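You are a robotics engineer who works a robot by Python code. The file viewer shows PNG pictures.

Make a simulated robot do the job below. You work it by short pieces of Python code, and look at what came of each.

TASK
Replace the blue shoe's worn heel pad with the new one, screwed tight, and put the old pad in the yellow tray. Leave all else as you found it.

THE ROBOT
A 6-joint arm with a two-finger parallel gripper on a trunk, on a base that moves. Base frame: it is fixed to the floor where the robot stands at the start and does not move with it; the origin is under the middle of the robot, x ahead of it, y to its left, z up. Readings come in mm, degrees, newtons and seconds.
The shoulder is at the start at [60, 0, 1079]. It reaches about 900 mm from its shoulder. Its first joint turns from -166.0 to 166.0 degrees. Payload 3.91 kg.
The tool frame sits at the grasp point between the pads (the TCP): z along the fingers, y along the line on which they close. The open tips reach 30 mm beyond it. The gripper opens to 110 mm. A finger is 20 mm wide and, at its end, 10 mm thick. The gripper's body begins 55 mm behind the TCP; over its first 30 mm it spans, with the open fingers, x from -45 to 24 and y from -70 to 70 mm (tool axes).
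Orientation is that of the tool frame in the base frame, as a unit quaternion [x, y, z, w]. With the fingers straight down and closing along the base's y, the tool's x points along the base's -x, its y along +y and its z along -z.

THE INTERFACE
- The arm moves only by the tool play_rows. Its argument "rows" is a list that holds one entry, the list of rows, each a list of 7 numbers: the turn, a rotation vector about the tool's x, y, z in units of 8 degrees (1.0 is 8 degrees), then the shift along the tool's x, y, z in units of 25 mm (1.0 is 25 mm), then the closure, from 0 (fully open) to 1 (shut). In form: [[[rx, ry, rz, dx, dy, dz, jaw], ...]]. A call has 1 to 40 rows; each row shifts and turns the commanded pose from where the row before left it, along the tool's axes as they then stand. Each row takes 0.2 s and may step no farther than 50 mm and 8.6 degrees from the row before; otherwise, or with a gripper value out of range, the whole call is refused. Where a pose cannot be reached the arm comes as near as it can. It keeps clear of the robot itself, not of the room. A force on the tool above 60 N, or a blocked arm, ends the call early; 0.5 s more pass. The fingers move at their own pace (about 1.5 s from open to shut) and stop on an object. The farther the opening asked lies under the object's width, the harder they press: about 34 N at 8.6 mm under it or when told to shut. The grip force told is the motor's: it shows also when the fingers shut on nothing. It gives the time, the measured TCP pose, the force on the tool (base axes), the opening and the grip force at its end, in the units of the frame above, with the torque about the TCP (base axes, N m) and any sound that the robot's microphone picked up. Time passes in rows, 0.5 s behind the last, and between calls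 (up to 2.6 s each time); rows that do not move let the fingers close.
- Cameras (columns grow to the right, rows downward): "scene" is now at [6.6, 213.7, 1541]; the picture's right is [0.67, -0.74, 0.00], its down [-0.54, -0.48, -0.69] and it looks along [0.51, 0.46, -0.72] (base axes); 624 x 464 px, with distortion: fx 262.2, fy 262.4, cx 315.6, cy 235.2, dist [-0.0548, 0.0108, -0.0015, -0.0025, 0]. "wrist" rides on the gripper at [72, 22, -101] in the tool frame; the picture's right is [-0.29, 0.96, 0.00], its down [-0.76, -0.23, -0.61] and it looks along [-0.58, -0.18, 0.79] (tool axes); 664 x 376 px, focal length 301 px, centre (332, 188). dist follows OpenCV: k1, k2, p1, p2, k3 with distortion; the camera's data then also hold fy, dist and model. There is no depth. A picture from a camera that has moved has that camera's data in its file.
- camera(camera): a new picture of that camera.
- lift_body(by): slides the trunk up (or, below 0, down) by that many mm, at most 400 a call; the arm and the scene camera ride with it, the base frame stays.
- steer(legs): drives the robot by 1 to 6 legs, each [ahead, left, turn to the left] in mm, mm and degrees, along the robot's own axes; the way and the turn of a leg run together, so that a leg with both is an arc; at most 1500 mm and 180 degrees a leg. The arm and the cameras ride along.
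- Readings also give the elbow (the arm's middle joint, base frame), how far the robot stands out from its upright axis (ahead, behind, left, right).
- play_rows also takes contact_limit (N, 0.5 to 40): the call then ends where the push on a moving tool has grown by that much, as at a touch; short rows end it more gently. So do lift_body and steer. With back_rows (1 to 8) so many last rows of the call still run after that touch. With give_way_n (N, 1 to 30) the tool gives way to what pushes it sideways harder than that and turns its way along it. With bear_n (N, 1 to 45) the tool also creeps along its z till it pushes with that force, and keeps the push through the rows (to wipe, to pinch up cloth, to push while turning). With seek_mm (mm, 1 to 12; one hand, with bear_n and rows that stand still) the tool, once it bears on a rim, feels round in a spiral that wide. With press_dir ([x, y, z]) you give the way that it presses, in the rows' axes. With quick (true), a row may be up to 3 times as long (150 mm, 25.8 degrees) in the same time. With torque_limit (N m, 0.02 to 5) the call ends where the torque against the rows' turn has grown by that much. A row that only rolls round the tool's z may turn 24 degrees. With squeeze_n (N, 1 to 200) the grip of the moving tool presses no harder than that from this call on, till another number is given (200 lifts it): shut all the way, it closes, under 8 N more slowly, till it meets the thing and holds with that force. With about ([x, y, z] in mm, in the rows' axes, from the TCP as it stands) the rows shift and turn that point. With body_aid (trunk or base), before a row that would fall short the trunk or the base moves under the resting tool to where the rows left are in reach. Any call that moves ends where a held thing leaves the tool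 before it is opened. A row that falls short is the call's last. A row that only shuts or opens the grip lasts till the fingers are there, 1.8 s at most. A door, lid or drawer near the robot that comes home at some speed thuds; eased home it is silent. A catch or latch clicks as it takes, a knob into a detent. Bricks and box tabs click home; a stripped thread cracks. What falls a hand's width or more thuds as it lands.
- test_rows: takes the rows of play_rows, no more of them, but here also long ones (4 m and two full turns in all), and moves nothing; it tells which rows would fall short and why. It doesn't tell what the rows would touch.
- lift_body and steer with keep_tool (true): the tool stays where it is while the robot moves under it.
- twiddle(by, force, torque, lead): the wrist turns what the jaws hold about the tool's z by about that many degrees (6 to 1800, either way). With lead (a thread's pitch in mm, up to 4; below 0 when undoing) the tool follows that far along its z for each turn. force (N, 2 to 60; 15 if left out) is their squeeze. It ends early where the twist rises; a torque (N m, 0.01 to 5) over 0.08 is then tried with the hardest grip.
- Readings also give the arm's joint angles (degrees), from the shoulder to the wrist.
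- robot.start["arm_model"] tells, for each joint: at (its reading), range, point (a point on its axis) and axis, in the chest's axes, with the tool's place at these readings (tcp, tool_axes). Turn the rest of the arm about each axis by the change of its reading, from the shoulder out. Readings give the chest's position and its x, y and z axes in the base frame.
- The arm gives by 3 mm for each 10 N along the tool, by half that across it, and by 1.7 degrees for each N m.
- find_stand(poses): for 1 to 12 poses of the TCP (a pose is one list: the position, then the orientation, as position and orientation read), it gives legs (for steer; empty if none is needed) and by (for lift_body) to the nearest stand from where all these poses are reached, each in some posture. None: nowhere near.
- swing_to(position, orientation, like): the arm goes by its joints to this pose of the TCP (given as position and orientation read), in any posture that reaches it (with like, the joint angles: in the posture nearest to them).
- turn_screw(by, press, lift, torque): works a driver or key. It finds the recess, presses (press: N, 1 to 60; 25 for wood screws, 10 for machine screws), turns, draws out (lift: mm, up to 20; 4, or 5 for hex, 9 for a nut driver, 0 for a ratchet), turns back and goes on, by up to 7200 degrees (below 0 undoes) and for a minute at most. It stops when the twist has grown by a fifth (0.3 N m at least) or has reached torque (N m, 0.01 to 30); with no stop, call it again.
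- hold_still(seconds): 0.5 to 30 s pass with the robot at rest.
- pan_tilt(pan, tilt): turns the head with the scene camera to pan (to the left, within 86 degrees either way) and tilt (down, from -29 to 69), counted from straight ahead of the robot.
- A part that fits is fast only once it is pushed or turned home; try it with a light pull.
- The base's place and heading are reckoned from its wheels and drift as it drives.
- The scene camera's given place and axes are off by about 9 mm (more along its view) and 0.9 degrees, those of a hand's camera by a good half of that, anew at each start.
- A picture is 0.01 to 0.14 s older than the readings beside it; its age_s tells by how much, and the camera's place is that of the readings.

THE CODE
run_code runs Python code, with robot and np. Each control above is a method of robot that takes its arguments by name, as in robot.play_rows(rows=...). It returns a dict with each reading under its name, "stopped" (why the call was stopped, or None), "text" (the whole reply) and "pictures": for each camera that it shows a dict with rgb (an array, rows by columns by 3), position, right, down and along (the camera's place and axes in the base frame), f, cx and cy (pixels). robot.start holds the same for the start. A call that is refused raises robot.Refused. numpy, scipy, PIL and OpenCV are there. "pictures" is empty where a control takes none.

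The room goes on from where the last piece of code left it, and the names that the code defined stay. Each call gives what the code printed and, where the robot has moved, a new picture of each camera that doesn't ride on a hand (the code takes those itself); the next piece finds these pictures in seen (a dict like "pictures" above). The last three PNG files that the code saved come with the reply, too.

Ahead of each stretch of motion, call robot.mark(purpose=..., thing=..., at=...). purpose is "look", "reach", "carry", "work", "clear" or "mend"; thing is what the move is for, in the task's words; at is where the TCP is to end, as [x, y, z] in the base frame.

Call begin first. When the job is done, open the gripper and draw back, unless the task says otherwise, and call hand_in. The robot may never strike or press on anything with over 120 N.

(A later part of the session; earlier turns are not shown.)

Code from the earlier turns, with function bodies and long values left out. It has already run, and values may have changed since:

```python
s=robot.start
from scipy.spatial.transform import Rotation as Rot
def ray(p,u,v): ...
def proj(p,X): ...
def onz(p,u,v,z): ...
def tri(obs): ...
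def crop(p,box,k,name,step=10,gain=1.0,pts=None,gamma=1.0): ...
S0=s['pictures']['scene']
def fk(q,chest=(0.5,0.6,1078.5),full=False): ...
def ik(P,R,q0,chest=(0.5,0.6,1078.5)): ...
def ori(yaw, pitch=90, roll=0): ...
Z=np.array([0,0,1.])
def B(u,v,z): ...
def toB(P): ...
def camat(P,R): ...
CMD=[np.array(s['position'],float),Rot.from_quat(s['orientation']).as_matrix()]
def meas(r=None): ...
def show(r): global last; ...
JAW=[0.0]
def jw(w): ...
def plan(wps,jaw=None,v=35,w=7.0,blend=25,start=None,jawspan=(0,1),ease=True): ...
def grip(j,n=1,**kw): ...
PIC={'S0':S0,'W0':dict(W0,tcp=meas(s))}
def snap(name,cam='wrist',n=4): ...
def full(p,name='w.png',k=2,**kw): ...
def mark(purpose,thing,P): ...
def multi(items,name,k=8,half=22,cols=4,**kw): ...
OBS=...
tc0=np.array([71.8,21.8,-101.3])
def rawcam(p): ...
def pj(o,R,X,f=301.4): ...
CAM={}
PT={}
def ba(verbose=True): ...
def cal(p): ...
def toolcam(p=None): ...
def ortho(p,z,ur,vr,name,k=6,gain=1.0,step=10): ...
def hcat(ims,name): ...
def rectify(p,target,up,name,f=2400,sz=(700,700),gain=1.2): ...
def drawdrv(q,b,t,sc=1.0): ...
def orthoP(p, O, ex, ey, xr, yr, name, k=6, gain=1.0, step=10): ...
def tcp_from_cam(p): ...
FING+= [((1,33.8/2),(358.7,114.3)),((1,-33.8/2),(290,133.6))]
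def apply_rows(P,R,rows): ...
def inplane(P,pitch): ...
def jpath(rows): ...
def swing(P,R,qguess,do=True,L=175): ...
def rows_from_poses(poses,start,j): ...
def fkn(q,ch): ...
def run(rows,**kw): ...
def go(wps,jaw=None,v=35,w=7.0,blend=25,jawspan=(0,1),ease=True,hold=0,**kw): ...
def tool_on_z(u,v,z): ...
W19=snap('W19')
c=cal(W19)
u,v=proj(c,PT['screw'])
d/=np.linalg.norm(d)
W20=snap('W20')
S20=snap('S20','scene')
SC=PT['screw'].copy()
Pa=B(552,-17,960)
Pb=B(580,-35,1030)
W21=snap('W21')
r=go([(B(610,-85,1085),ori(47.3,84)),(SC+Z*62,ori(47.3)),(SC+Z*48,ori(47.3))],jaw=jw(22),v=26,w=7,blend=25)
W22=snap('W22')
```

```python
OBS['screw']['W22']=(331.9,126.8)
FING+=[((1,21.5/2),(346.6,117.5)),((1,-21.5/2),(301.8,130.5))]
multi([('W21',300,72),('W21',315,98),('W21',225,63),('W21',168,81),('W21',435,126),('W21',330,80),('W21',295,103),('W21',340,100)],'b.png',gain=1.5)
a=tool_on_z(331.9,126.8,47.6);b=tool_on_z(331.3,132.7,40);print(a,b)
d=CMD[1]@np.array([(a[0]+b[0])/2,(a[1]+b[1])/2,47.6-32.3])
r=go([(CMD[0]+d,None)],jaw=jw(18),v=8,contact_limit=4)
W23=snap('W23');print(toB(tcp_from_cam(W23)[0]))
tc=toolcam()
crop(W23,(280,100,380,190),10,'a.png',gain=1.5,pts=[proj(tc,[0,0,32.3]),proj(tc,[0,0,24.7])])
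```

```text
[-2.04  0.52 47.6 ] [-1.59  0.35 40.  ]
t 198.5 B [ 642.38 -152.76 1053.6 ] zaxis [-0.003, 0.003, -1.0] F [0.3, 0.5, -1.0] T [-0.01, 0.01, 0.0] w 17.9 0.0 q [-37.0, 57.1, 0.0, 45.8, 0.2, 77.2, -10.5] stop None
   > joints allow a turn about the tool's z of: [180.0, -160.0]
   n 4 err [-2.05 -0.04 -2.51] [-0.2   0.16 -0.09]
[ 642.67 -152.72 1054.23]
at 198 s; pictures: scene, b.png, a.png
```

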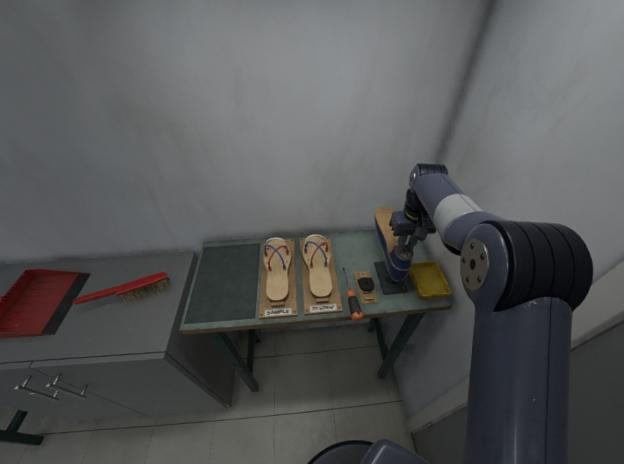

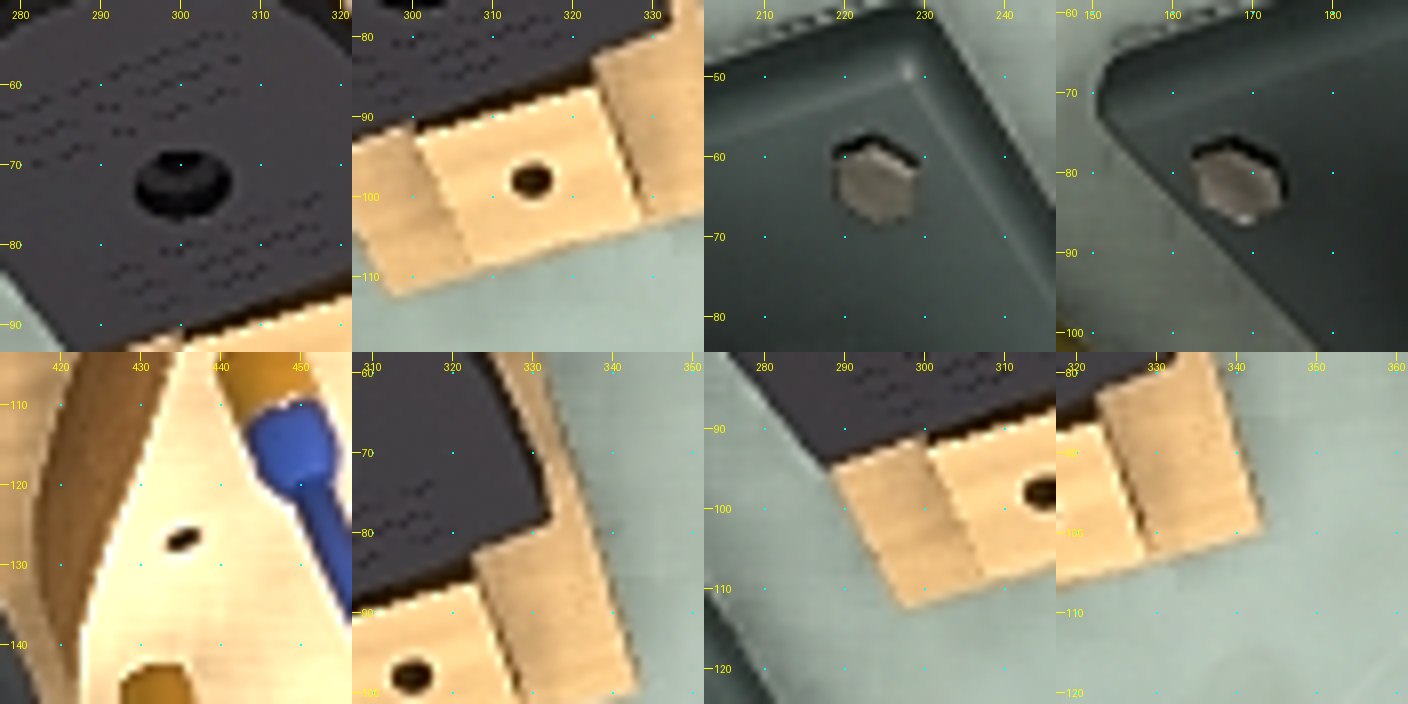

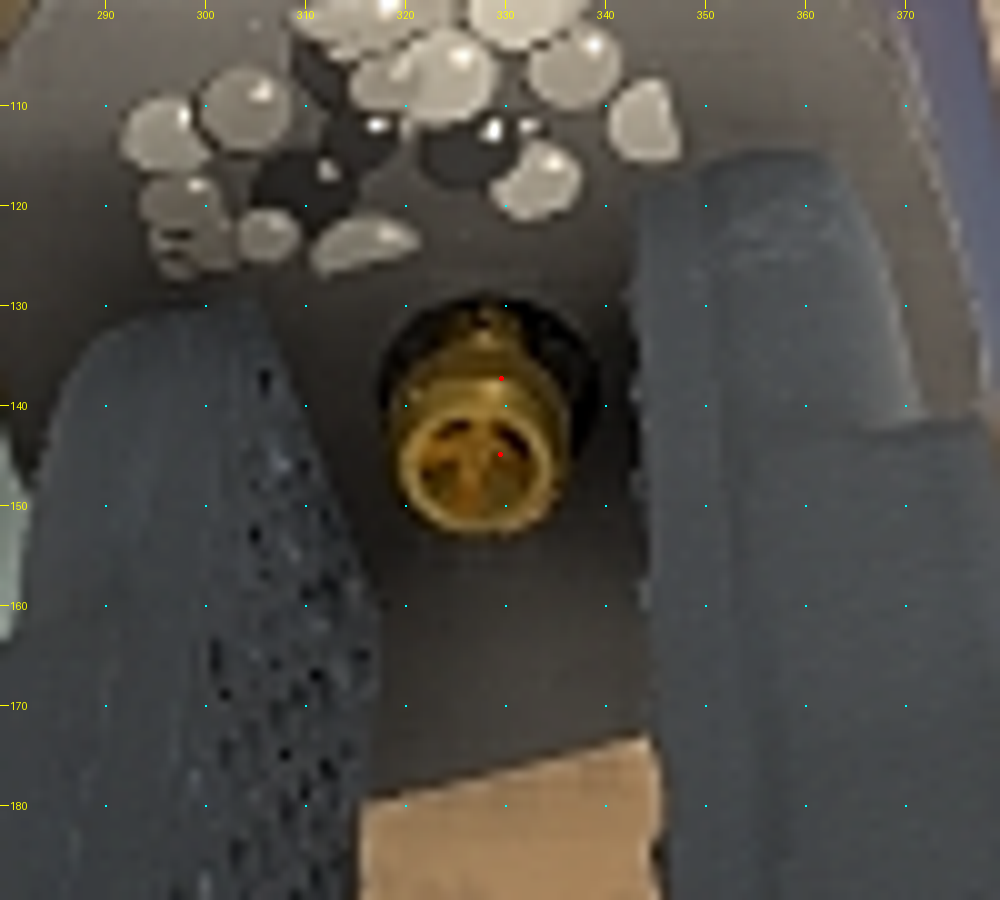

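```python
for n,uv in {'padhole':(300.3,72.5),'blkhole':(314.9,98),'bolt_l':(223.9,63.5),'bolt_r':(168.2,81.6),'sh':(435.3,126.8),'pad_l':(332.5,78.7),'pad_r':(288,94.8),'b_br':(297.4,112.7),'b_bl':(343.5,100)}.items(): OBS[n]['W21']=uv
mark('work','heel screw',meas()[0])
PINCH=[CMD[0].copy(),meas()[0]]
r=robot.twiddle(by=-720,force=15,lead=-1.0);show(r);CMD[:]=meas(r)
W24=snap('W24');print(toB(tcp_from_cam(W24)[0]))
crop(W24,(260,60,400,200),7,'a.png',gain=1.5)
```

```text
t 204.9 B [ 642.36 -153.18 1059.9 ] zaxis [-0.004, -0.002, -1.0] F [0.4, -0.1, -0.4] T [0.02, 0.01, 0.0] w 8.0 18.0 q [-37.0, 56.8, 0.0, 45.6, -0.1, 77.7, -150.4] stop it has come off its thread and is still held
   > fingers rolled: -140.0
   > strokes: 2
   > stopped: it has come off its thread and is still held
[ 641.47 -152.53 1060.28]
at 205 s; pictures: scene, a.png
```

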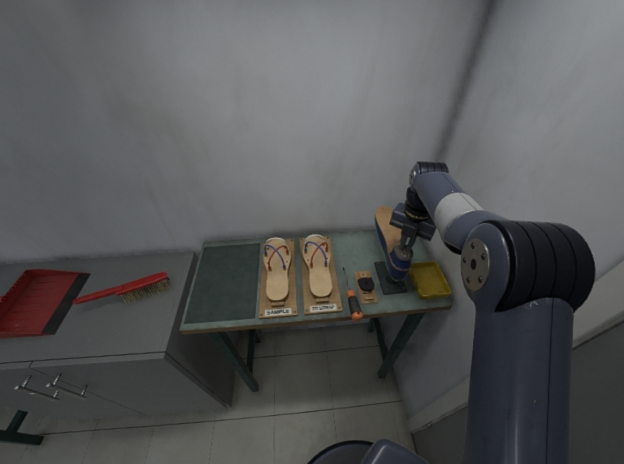

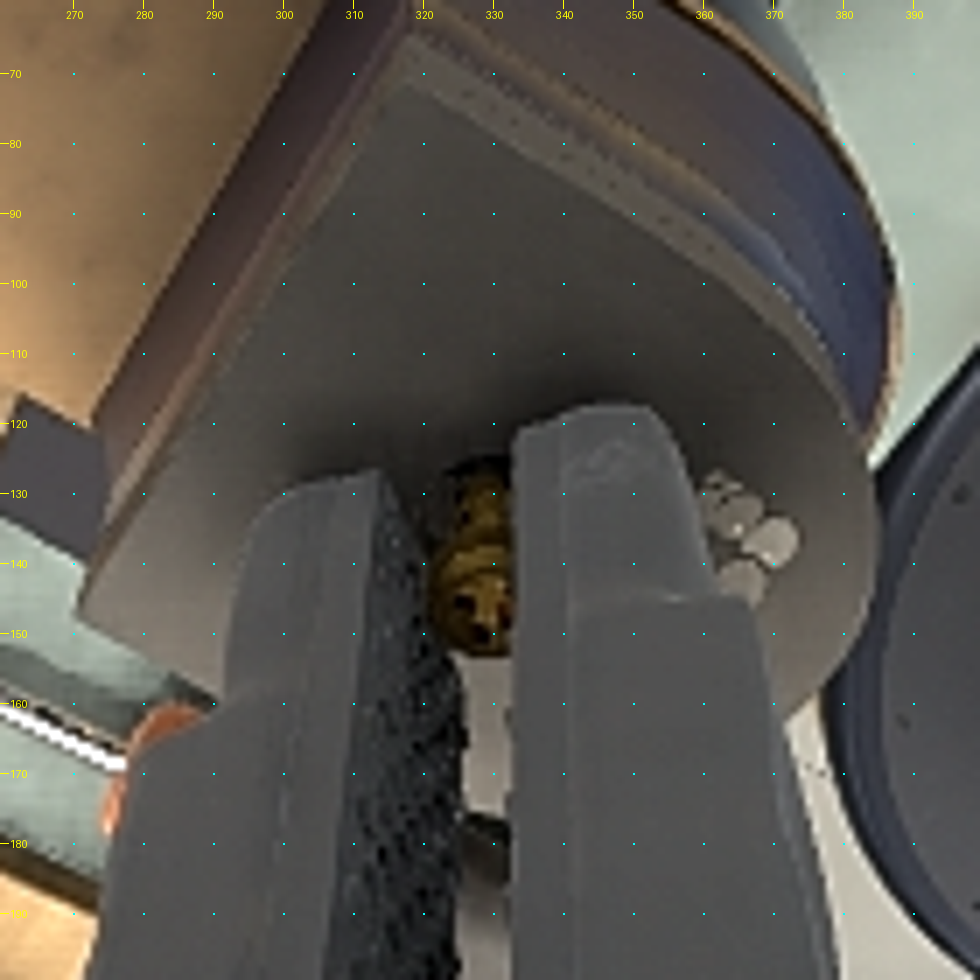

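```python
ba()
JAW[0]=1.0
mark('carry','heel screw',PT['blkhole']+Z*36)
r=go([(CMD[0]+Z*22,None)],v=8,squeeze_n=20)
W25=snap('W25');print(toB(tcp_from_cam(W25)[0]))
tc=toolcam()
crop(W25,(290,90,370,170),13,'a.png',gain=1.6,step=5,pts=[proj(tc,[0,0,z]) for z in (25,30,35,40,45)])
S25=snap('S25','scene');crop(S25,(385,215,435,265),16,'b.png',gain=1.5,step=5)
```

```text
mount [ 1.68  3.01 -0.82 -0.44 -0.16 -0.19  9.26 28.52] sd [0.48 0.99 1.   0.18 0.17 0.12 0.19 1.3 ] rms 0.4986025641807618
{'W0': [0.18, -0.08, 0.0, 0.05, 0.05, 0.01], 'W1': [0.16, 0.26, -0.01, -0.08, 0.06, 0.01], 'W12': [-0.54, 0.03, -0.12, -0.0, -0.15, -0.03], 'W13': [-0.05, -0.02, -0.04, 0.01, -0.02, -0.0], 'W2': [-0.14, -0.08, 0.06, -0.01, -0.05, 0.0], 'W21': [-0.1, 0.26, -0.04, -0.07, -0.01, -0.05], 'W22': [0.34, -0.01, -0.0, 0.0, 0.05, 0.01], 'W3': [0.06, -0.25, -0.15, 0.08, 0.01, 0.03]}
b_fl [582.23 -37.17 853.16] [0.78 0.79 1.29] [0.2, 0.1, 0.0]
b_fr [582.13 -90.21 853.19] [0.8  0.75 1.31] [0.1, 0.1, 0.2, 0.0]
b_bl [706.56 -36.89 852.98] [1.07 1.17 1.59] [0.2, 0.4, 0.1, 0.3]
b_br [706.84 -89.81 852.88] [1.3  1.24 2.12] [0.1, 0.1, 0.1, 0.0]
padhole [647.86 -65.78 866.27] [0.81 0.84 1.36] [0.1, 0.1, 0.2, 0.1, 0.1]
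blkhole [686.98 -63.4  860.1 ] [0.99 1.01 1.51] [0.1, 0.0, 0.1, 0.2]
pad_l [668.23 -40.16 862.08] [0.86 0.95 1.42] [0.0, 0.4, 0.2, 0.2, 0.2]
pad_r [672.78 -87.92 860.68] [1.33 1.19 2.25] [0.2, 0.5, 0.2, 0.3]
hang [636.35   1.5  881.55] [0.71 0.86 1.26] [0.1, 0.3, 0.1, 0.2]
bolt_l [ 618.62 -125.45  864.45] [0.88 0.79 1.38] [0.4, 0.1, 0.1, 0.2]
bolt_r [ 618.94 -181.36  864.37] [0.98 0.84 1.45] [0.1, 0.3, 0.1, 0.2]
bar_l [592.74 -49.99 860.83] [0.74 0.77 1.27] [0.1, 0.2, 0.0, 0.2]
bar_r [592.44 -77.49 860.95] [0.77 0.75 1.29] [0.3, 0.1, 0.4, 0.1]
sh [747.45  53.57 887.39] [1.06 1.82 2.01] [0.3, 0.2, 0.1, 0.3]
speck [601.38  -8.21 849.69] [0.77 0.89 1.32] [0.1, 0.1, 0.0]
screw [ 642.5  -153.55 1023.46] [0.6  0.44 1.02] [0.1, 0.0, 0.6, 0.1, 0.2]
old_l [ 665.2 -129.4 1023.4] [0.67 0.53 1.02] [0.2, 0.1, 0.2, 0.3]
old_r [ 664.72 -177.33 1023.98] [0.76 0.52 1.1 ] [0.1, 0.1, 0.4, 0.6]
fing [[-0.1, -0.1], [-0.5, -0.2], [-0.0, 0.0], [0.7, 0.2], [0.4, 0.5], [-0.6, 0.1], [-0.4, 0.1], [0.9, -0.5], [-1.0, 0.4], [0.9, -0.7]]
t 206.2 B [ 642.58 -151.35 1080.6 ] zaxis [-0.004, -0.002, -1.0] F [-0.3, -0.4, -0.4] T [-0.02, 0.0, -0.02] w 8.0 17.8 q [-37.1, 55.6, 0.0, 43.8, -0.1, 80.7, -150.3] stop None
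   > joints allow a turn about the tool's z of: [320.0, -20.0]
   n 5 err [ 0.22  1.83 -1.3 ] [ 0. -0.  0.]
[ 642.44 -151.12 1081.41]
at 206 s; pictures: scene, a.png, b.png
```

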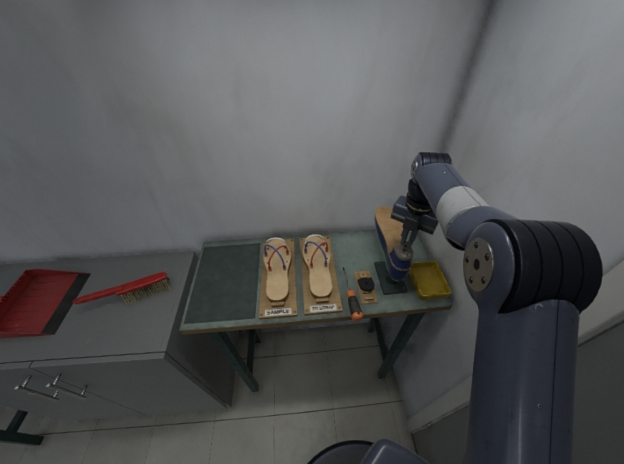

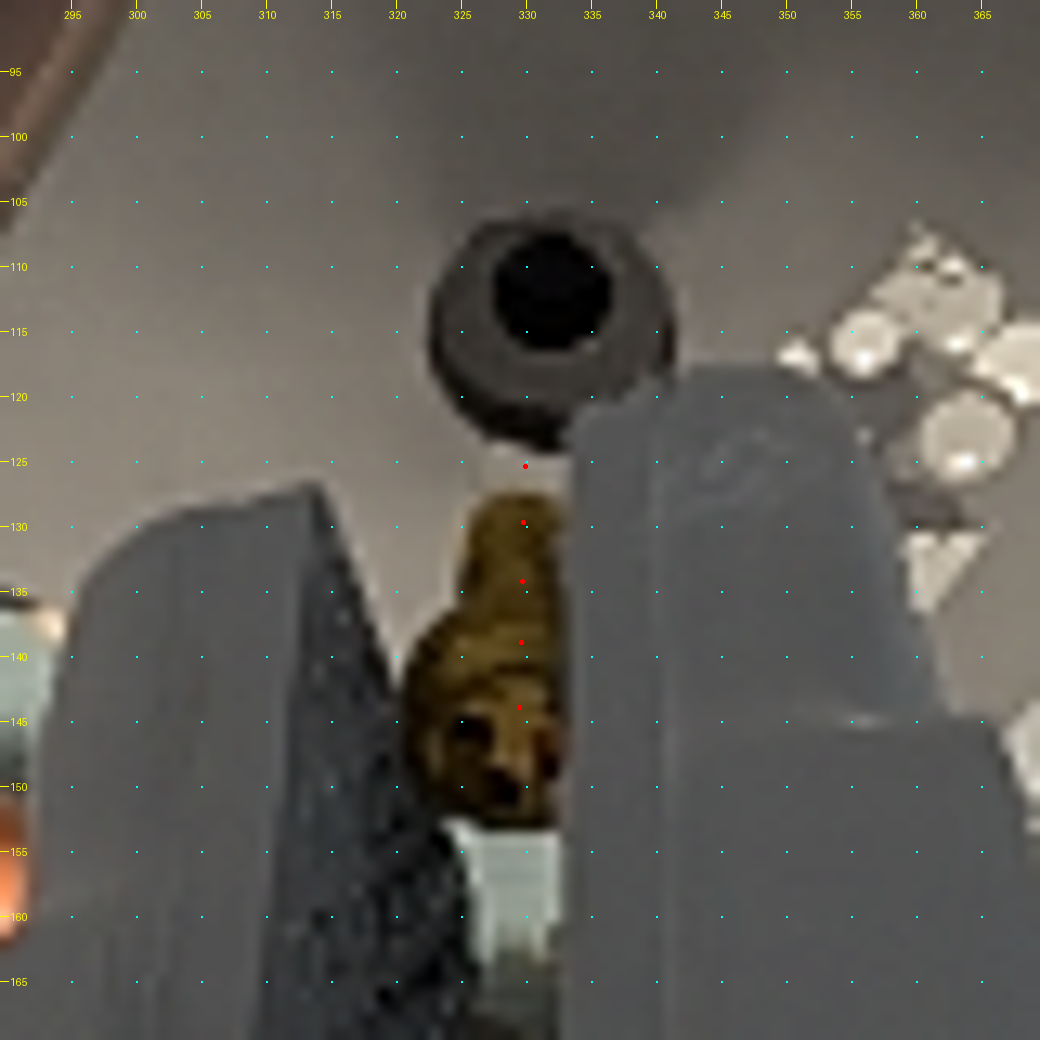

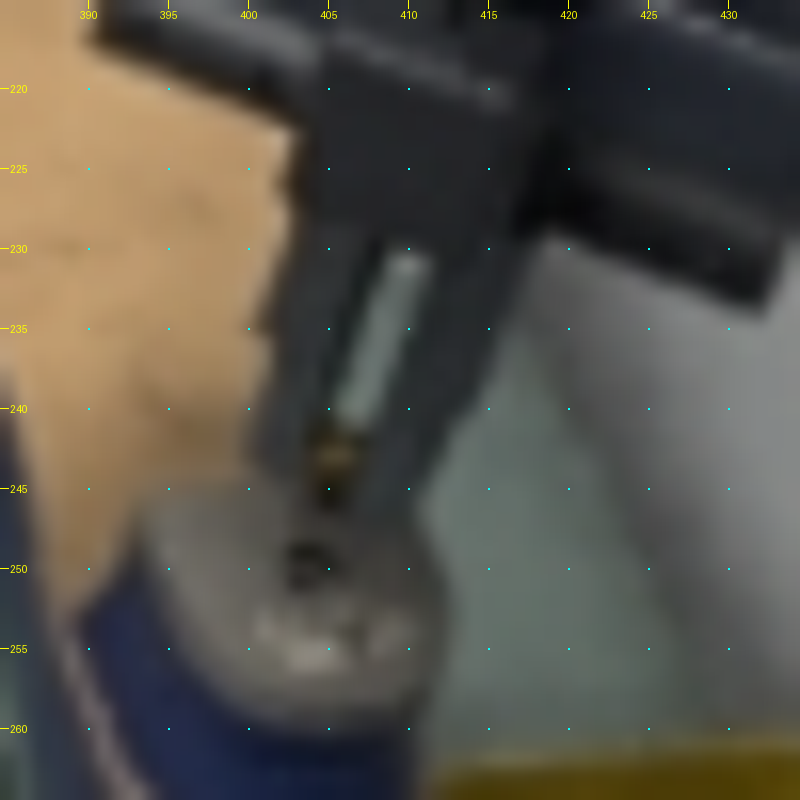

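```python
c=cal(PIC['W8']);print(toB(c['position']))
d=B(645,-153.5,0)-c['position'];d[2]=0;d/=np.linalg.norm(d)
i1=orthoP(c,B(645,-153.5,0),np.cross(d,Z),Z,(-80,60),(850,1040),None,5,1.6,10)
i2=ortho(cal(PIC['W18']),988,(590,860),(-210,-80),None,3.5,1.3)
hcat([i1,i2],'a.png')
hcat([ortho(CAM['W13'],988,(590,860),(-210,-80),None,3.5,1.3),ortho(cal(PIC['W19']),988,(590,860),(-210,-80),None,3.5,1.3),ortho(CAM['W2'],988,(590,860),(-210,-80),None,3.5,1.3)],'b.png')
P,R=meas(s)
def box(x0,x1,y0,y1,z0,z1,n=8):
    g=np.linspace(0,1,n);out=[]
    for t in g:
        for a in (0,1):
            for b in (0,1): out+=[(t,a,b),(a,t,b),(a,b,t)]
    return np.array([x0,y0,z0])+np.array(out)*[x1-x0,y1-y0,z1-z0]
pts=[proj(S0,P+R@x)+[4,2] for x in np.r_[box(-45,24,-70,70,-85,-55),[tc0],[[0,55,30],[0,-55,30]]]]
crop(S0,(430,130,610,320),5,'c.png',gain=1.8,pts=pts)
```

```text
[416.43  -1.96 924.97]
at 206 s; pictures: a.png, b.png, c.png
```

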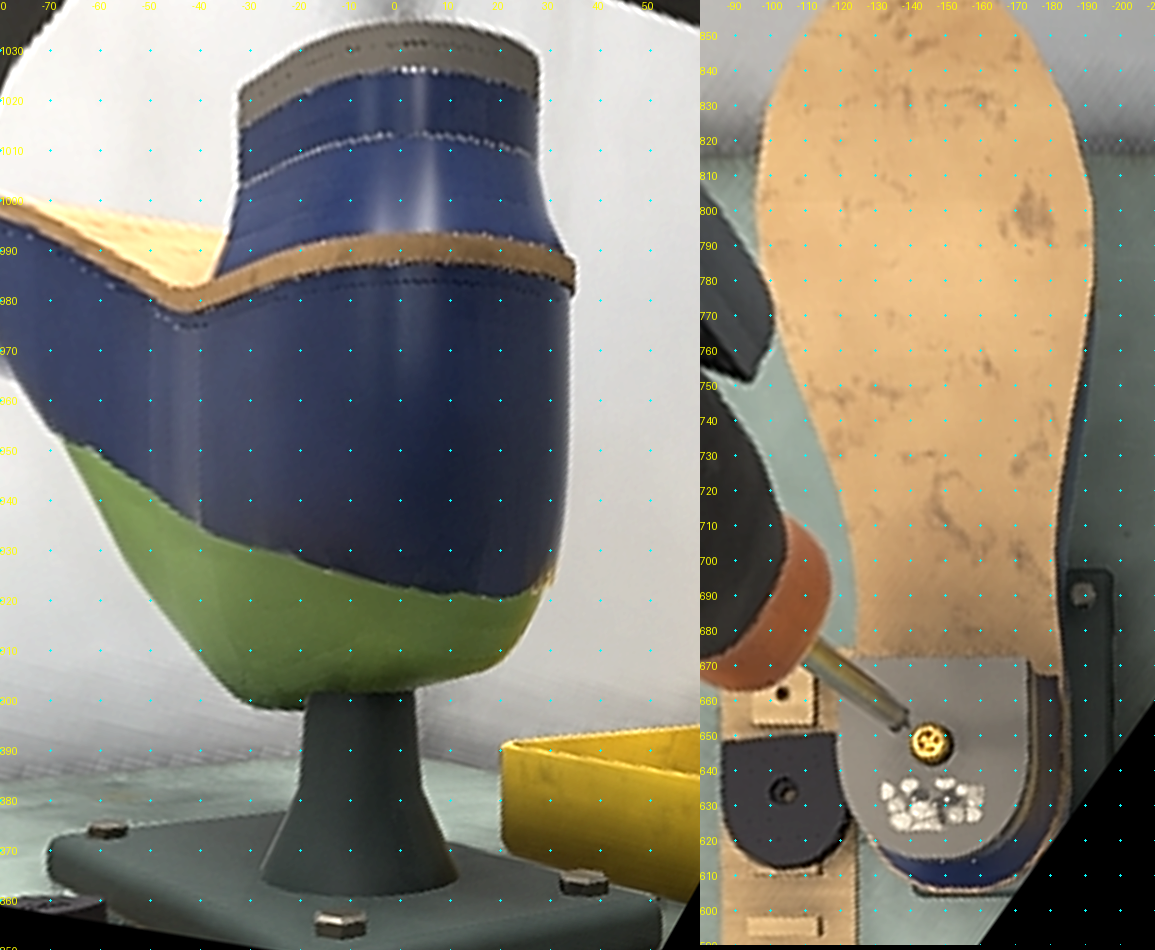

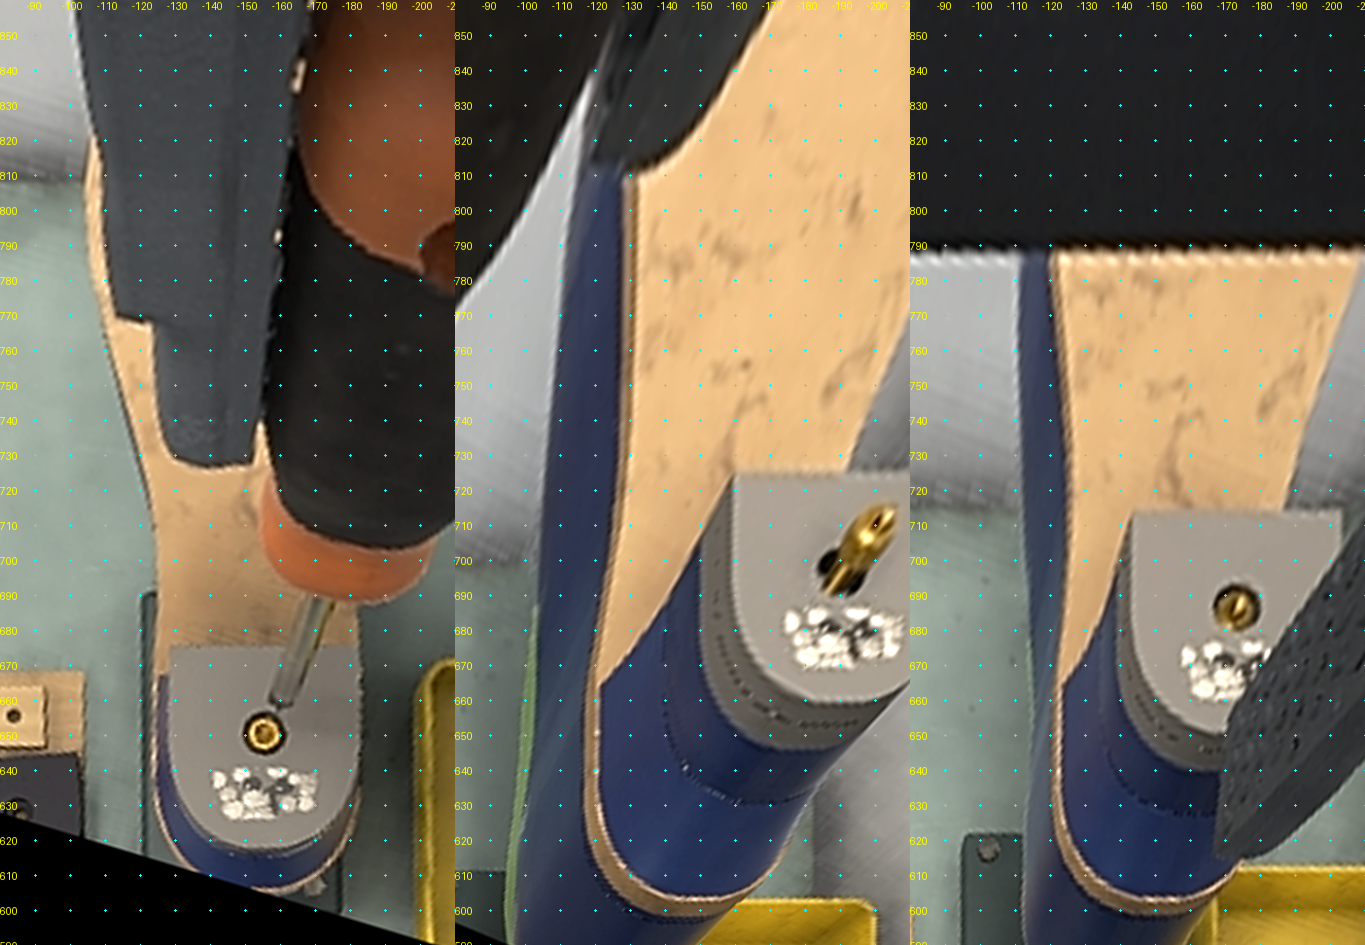

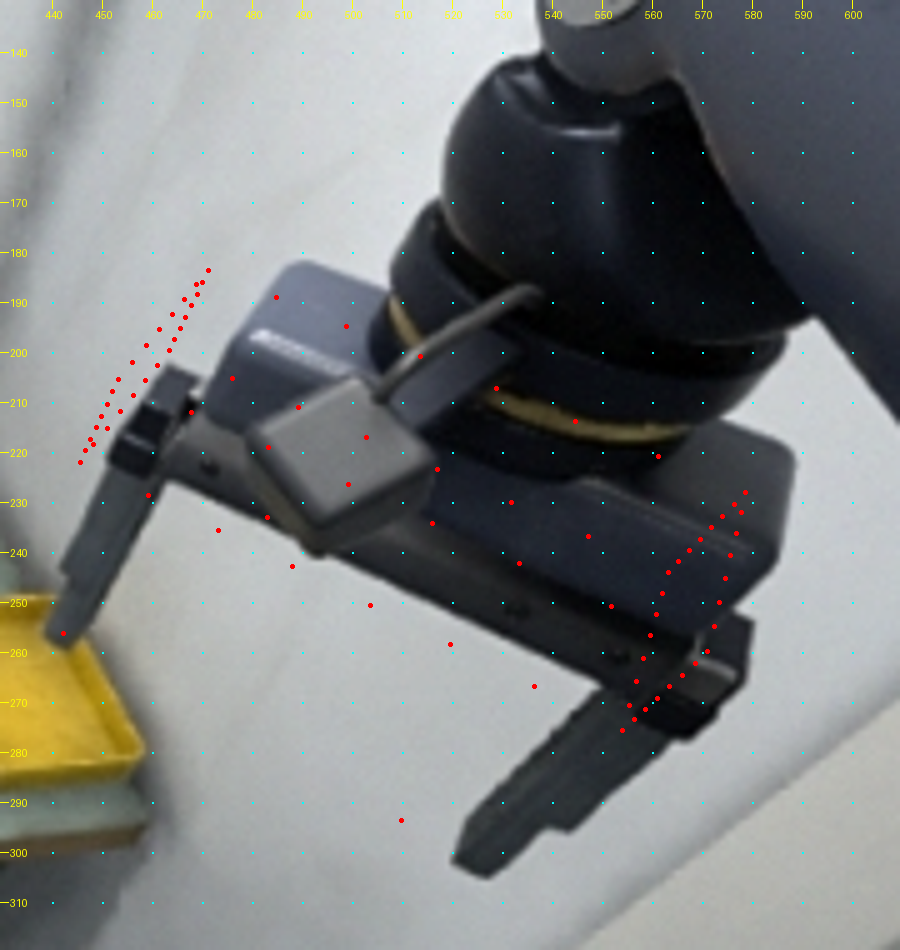

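```python
def go(wps,jaw=None,v=35,w=7.0,blend=25,jawspan=(0,1),ease=True,hold=0,**kw):
    for sc in (1,.95,1.05,.9,1.1,.85,1.15,.8):
        rows,P,R,j=plan(wps,jaw,v*sc,min(w*sc,25 if kw.get('quick') else 8.4),blend,None,jawspan,ease)
        rows+=[[0,0,0,0,0,0,j]]*hold
        t=robot.test_rows(rows=[rows])['text']
        if t.startswith('every'): return run(rows,**kw)
    raise RuntimeError(t)
BH=PT['blkhole'].copy()
RS=ori(47.3-90)
r=go([(B(660,-110,1092),ori(80)),(B(685,-58,1075),ori(-25)),(B(687,-60,1010),RS),(BH+Z*58,RS)],v=30,w=15,quick=True)
W26=snap('W26');print(toB(tcp_from_cam(W26)[0]))
c=cal(W26);print(proj(c,BH))
crop(W26,(290,80,370,160),13,'a.png',gain=1.4,step=5)
full(W26,'b.png')
```

```text
t 211.0 B [686.45 -63.24 917.5 ] zaxis [0.004, 0.001, -1.0] F [0.4, 0.3, 0.4] T [-0.01, 0.04, -0.03] w 8.0 17.9 q [-45.5, 73.8, 0.0, 37.1, 0.2, 68.8, 88.1] stop None
   > joints allow a turn about the tool's z of: [80.0, -260.0]
   n 22 err [-0.53  0.17 -0.6 ] [-0.21  0.08 -0.14]
[687.06 -62.69 918.81]
[330.47 115.98]
at 211 s; pictures: scene, a.png, b.png
```

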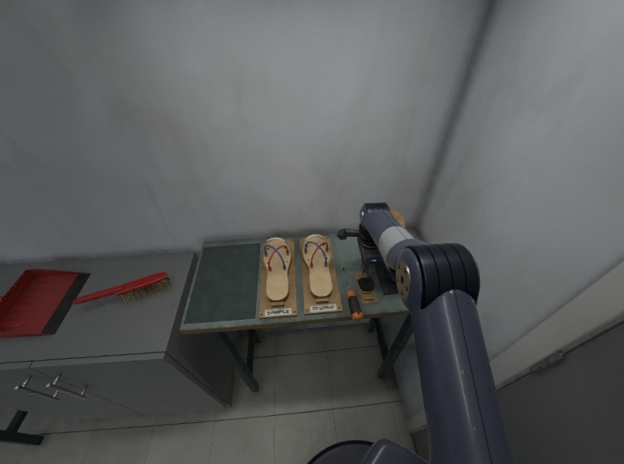

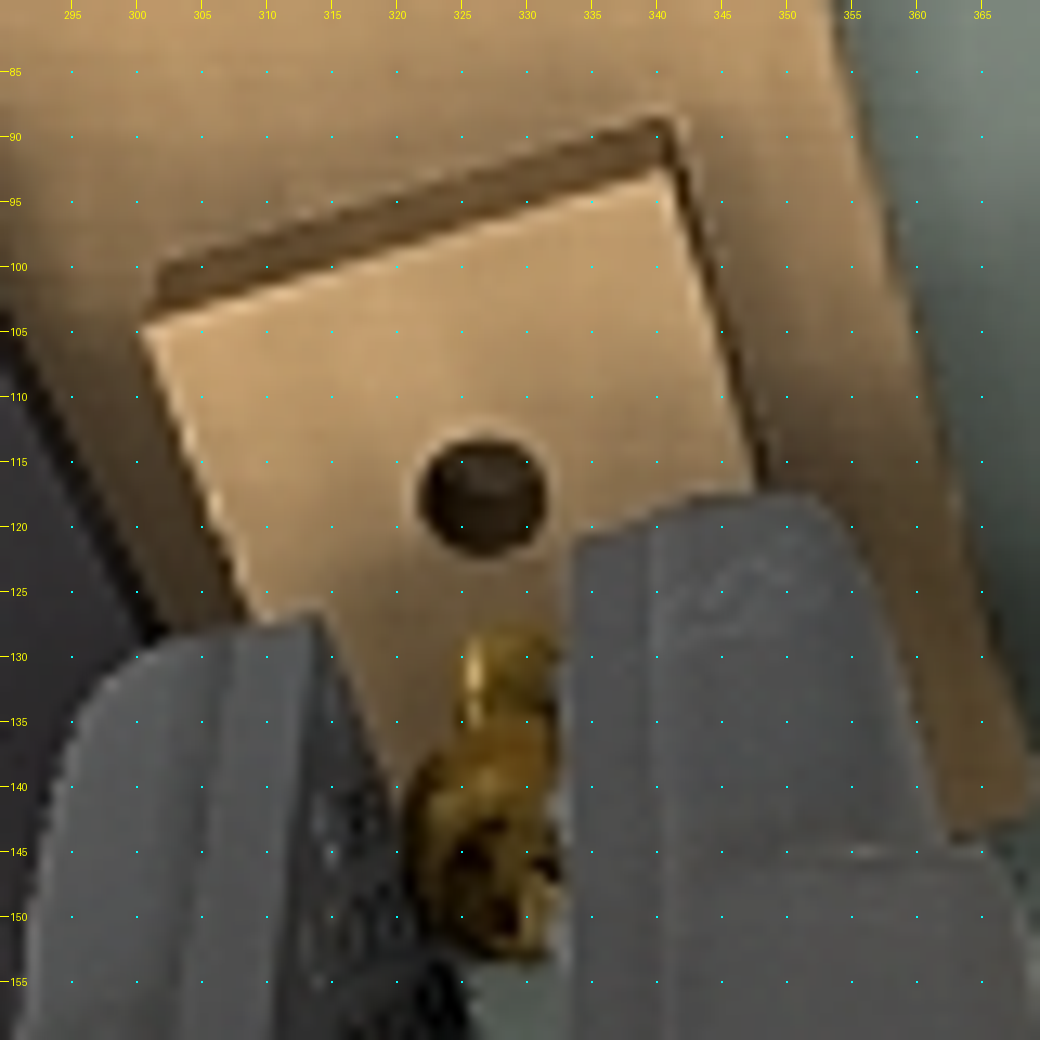

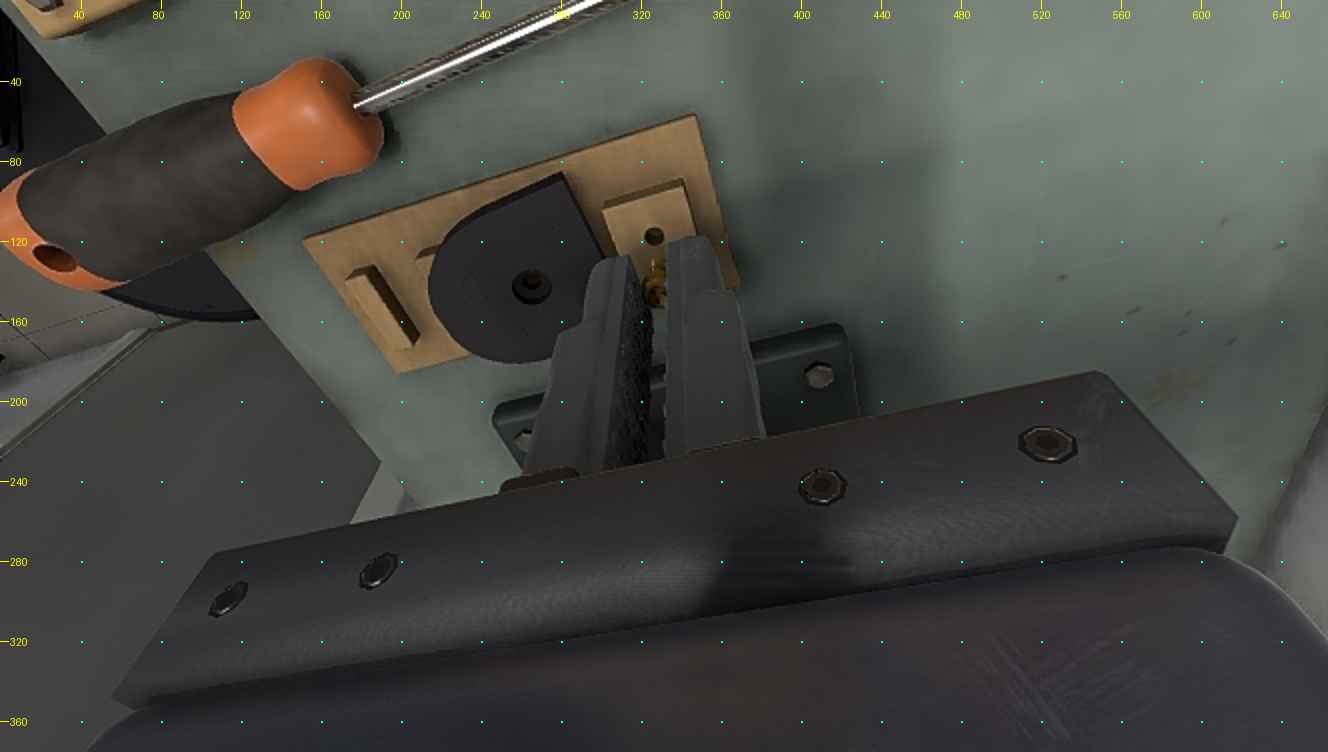

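```python
crop(W26,(140,45,380,195),6,'a.png',gain=1.7)
multi([('W25',283,130),('W25',322,62),('W24',275,145),('W24',316,72)],'b.png',gain=1.6)
```

```text
at 211 s; pictures: a.png, b.png
```

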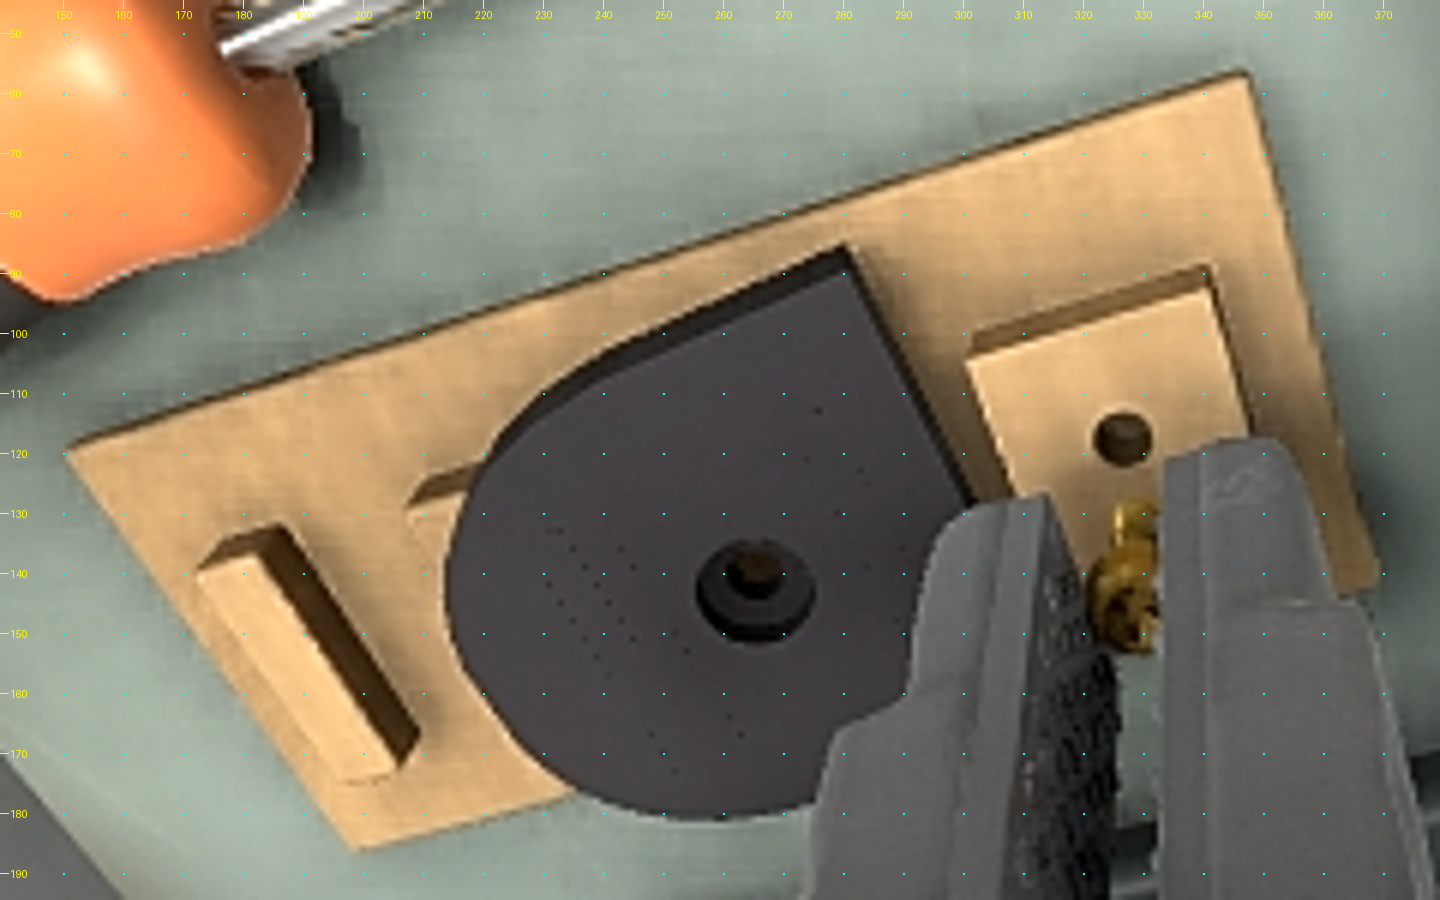

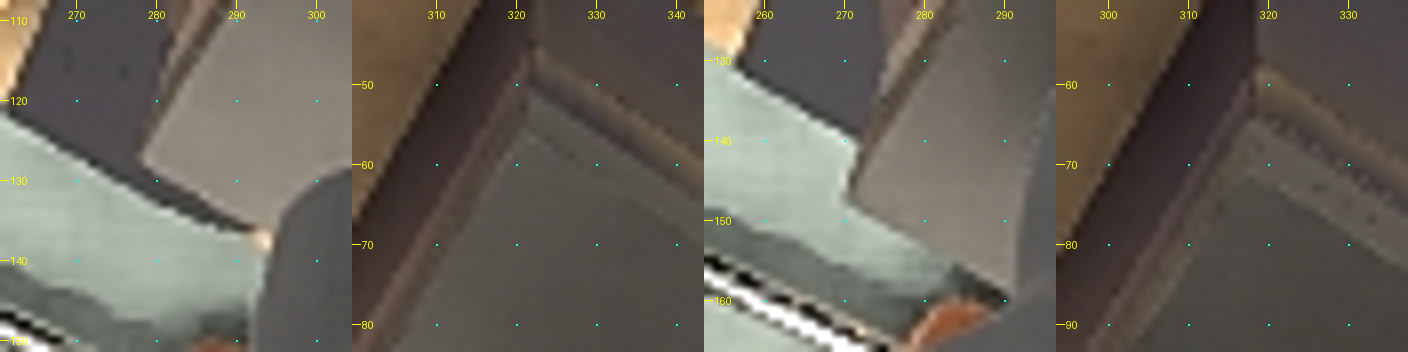

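```python
for n,uv in {'padhole':(265.3,143),'blkhole':(326.6,117.6),'pad_l':(280,90),'b_br':(369.7,141.8),'b_bl':(347.5,57.3),'b_fl':(150.3,120),'b_fr':(198.5,186.5),'bar_l':(171.8,140),'bar_r':(196,176)}.items(): OBS[n]['W26']=uv
OBS['screw']['W25']=(331.9,115.3);OBS['old_l']['W25']=(278.2,127.8);OBS['old_r']['W25']=(320.3,56)
OBS['old_l']['W24']=(270.3,147.7);OBS['old_r']['W24']=(316.5,70.8)
ba()
def tcp_cal(c):
    tc=toolcam();Rt=np.c_[c['right'],c['down'],c['along']]@np.c_[tc['right'],tc['down'],tc['along']].T
    return c['position']-Rt@tc['position'],Rt
Pt,Rt=tcp_cal(CAM['W26']);h=Rt.T@(PT['blkhole']-Pt);print('hole in tool',h)
print('head',tool_on_z(328.8,146.5,23.3),'end',tool_on_z(329.3,131.2,38.7))
```

```text
mount [ 1.95  2.87 -0.98 -0.38 -0.21 -0.25  9.37 28.99] sd [0.46 0.69 0.8  0.14 0.14 0.11 0.18 0.98] rms 0.5257323072252678
{'W0': [0.2, -0.06, 0.06, 0.02, 0.04, -0.0], 'W1': [0.33, 0.16, 0.09, -0.06, 0.09, -0.01], 'W12': [-0.56, 0.12, -0.08, -0.02, -0.13, -0.03], 'W13': [0.09, -0.14, -0.09, 0.06, 0.03, 0.0], 'W2': [-0.07, -0.07, 0.04, 0.02, -0.01, -0.02], 'W21': [-0.1, 0.21, -0.09, -0.05, -0.01, -0.06], 'W22': [0.54, -0.24, -0.04, 0.04, 0.07, 0.01], 'W24': [0.02, -0.18, -0.05, 0.03, -0.0, 0.01], 'W25': [0.14, -0.13, -0.14, 0.03, 0.01, 0.02], 'W26': [0.17, -0.02, -0.13, 0.01, -0.01, 0.03], 'W3': [0.01, -0.11, -0.31, 0.01, 0.0, 0.04]}
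b_fl [581.47 -37.05 853.54] [0.49 0.48 0.88] [0.3, 0.2, 0.2, 0.2]
b_fr [581.49 -89.99 853.41] [0.49 0.46 0.93] [0.2, 0.4, 0.0, 0.2, 0.2]
b_bl [704.78 -36.66 853.74] [0.5  0.46 1.09] [0.3, 0.3, 0.2, 0.3, 0.0]
b_br [705.15 -89.42 853.8 ] [0.55 0.47 1.11] [0.1, 0.1, 0.2, 0.1, 0.1]
padhole [646.78 -65.47 866.66] [0.44 0.43 0.94] [0.1, 0.1, 0.2, 0.1, 0.1, 0.1]
blkhole [685.13 -63.   861.01] [0.49 0.45 1.02] [0.1, 0.2, 0.2, 0.2, 0.1]
pad_l [666.36 -39.89 863.1 ] [0.45 0.44 0.96] [0.1, 0.7, 0.2, 0.2, 0.2, 0.2]
pad_r [671.59 -87.57 861.09] [1.14 0.95 2.05] [0.2, 0.5, 0.2, 0.3]
hang [635.17   1.61 882.  ] [0.5  0.57 0.96] [0.0, 0.3, 0.1, 0.3]
bolt_l [ 617.61 -125.01  865.  ] [0.63 0.49 1.07] [0.4, 0.1, 0.1, 0.2]
bolt_r [ 617.97 -180.8   864.93] [0.71 0.54 1.14] [0.1, 0.3, 0.2, 0.2]
bar_l [591.66 -49.77 861.45] [0.46 0.46 0.88] [0.1, 0.2, 0.0, 0.3, 0.1]
bar_r [591.25 -77.12 861.74] [0.47 0.45 0.9 ] [0.4, 0.2, 0.4, 0.2, 0.1]
sh [746.02  53.66 887.55] [0.9  1.68 1.91] [0.3, 0.2, 0.1, 0.5]
speck [600.23  -8.11 850.34] [0.56 0.61 0.96] [0.2, 0.2, 0.1]
screw [ 641.66 -152.89 1023.74] [0.32 0.3  0.89] [0.2, 0.1, 0.5, 0.2, 0.2, 0.1]
old_l [ 663.82 -128.84 1023.82] [0.32 0.32 0.89] [0.0, 0.3, 0.4, 0.5, 0.4, 0.1]
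old_r [ 664.05 -176.49 1024.14] [0.33 0.32 0.93] [0.1, 0.2, 0.8, 0.3, 0.3, 0.1]
fing [[-0.0, -0.3], [-0.3, -0.0], [-0.7, 0.3], [0.6, 0.1], [0.4, 0.7], [-1.2, 0.3], [-0.8, 0.2], [0.7, -0.5], [-1.4, 0.5], [0.7, -0.7]]
hole in tool [-0.2  -2.   57.22]
head [-0.02 -0.2  23.3 ] end [ 0.21 -0.08 38.7 ]
at 211 s; pictures: none, as the robot has not moved
```

```python
END=tool_on_z(329.3,131.2,38.7)
d=CMD[1]@(h-END-[0,0,3])
r=go([(CMD[0]+d,None)],v=8)
W27=snap('W27');print(toB(tcp_from_cam(W27)[0]))
crop(W27,(305,105,355,160),18,'a.png',gain=1.6,step=5)
```

```text
t 212.3 B [684.89 -63.32 902.8 ] zaxis [0.004, 0.001, -1.0] F [0.6, 0.1, -0.4] T [0.01, 0.04, -0.03] w 8.0 18.2 q [-45.5, 74.7, 0.0, 38.1, 0.2, 66.9, 88.1] stop None
   > joints allow a turn about the tool's z of: [80.0, -260.0]
   n 4 err [-0.17  0.49  0.22] [-0.21  0.08 -0.14]
[684.45 -63.47 903.6 ]
at 212 s; pictures: scene, a.png
```

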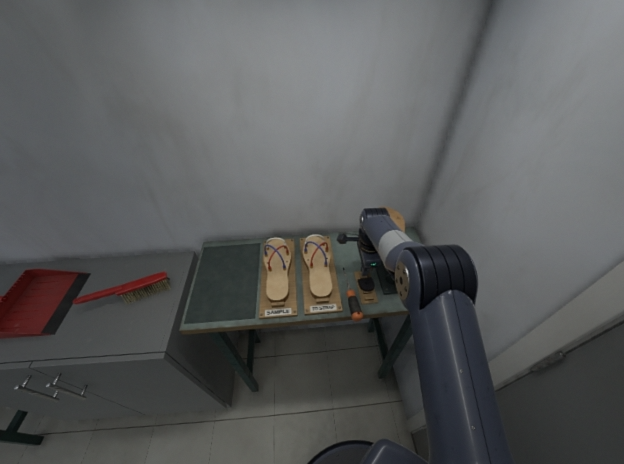

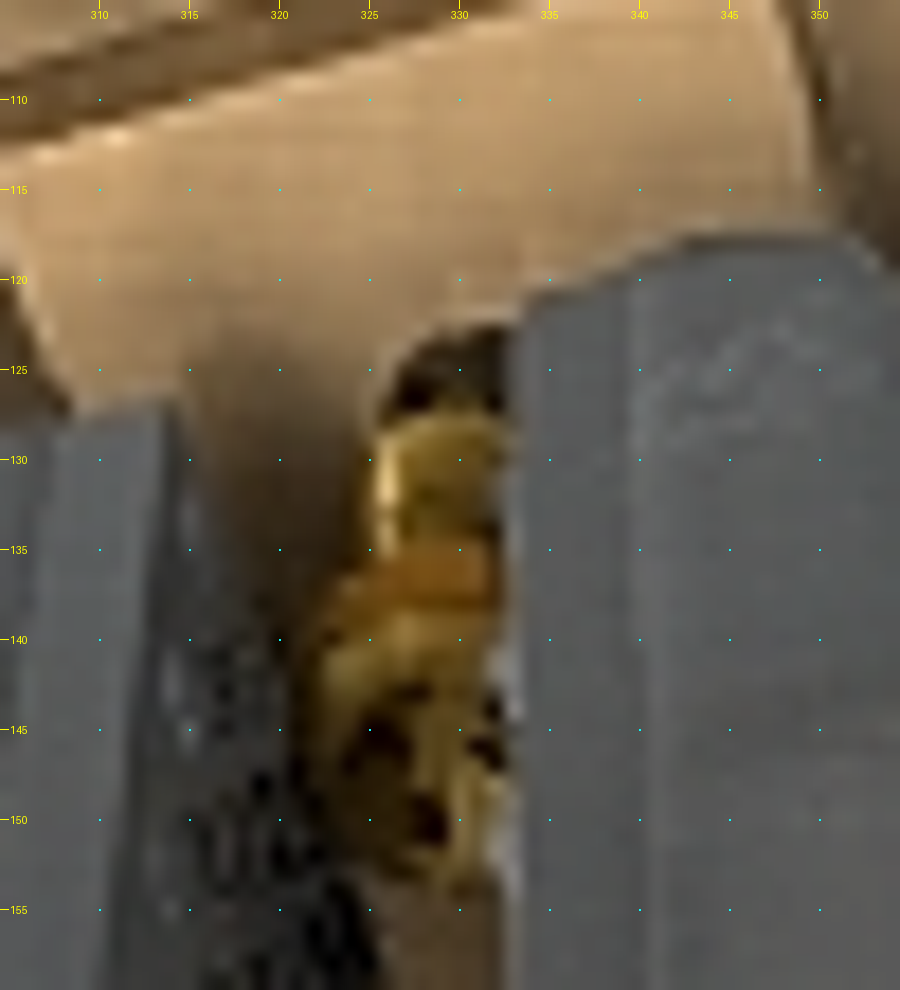

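```python
P1=CMD[0]+CMD[1]@np.array([0.2,0.85,1.0])
r=go([(P1,None),(P1-Z*10,None)],v=1.5,ease=False,blend=0.1,contact_limit=2.5)
W28=snap('W28');print(toB(tcp_from_cam(W28)[0]))
crop(W28,(305,105,355,160),18,'a.png',gain=1.8,step=5)
```

```text
t 214.3 B [685.88 -63.36 895.4 ] zaxis [0.002, 0.001, -1.0] F [0.3, -0.7, 1.1] T [-0.06, 0.03, 0.01] w 8.0 18.4 q [-45.5, 76.0, 0.0, 37.0, 0.1, 66.8, 88.2] stop stopped in row 8: the force on the tool changed by as much as was asked; the commanded pose now lies on the row's line, as far along as the tool got
   > joints allow a turn about the tool's z of: [80.0, -260.0]
   > stopped in row 8: the force on the tool changed by as much as was asked; the commanded pose now lies on the row's line, as far along as the tool got
   n 8 err [-0.03  0.25  3.82] [-0.11  0.04 -0.14]
[688.04 -63.61 895.84]
at 214 s; pictures: scene, a.png
```

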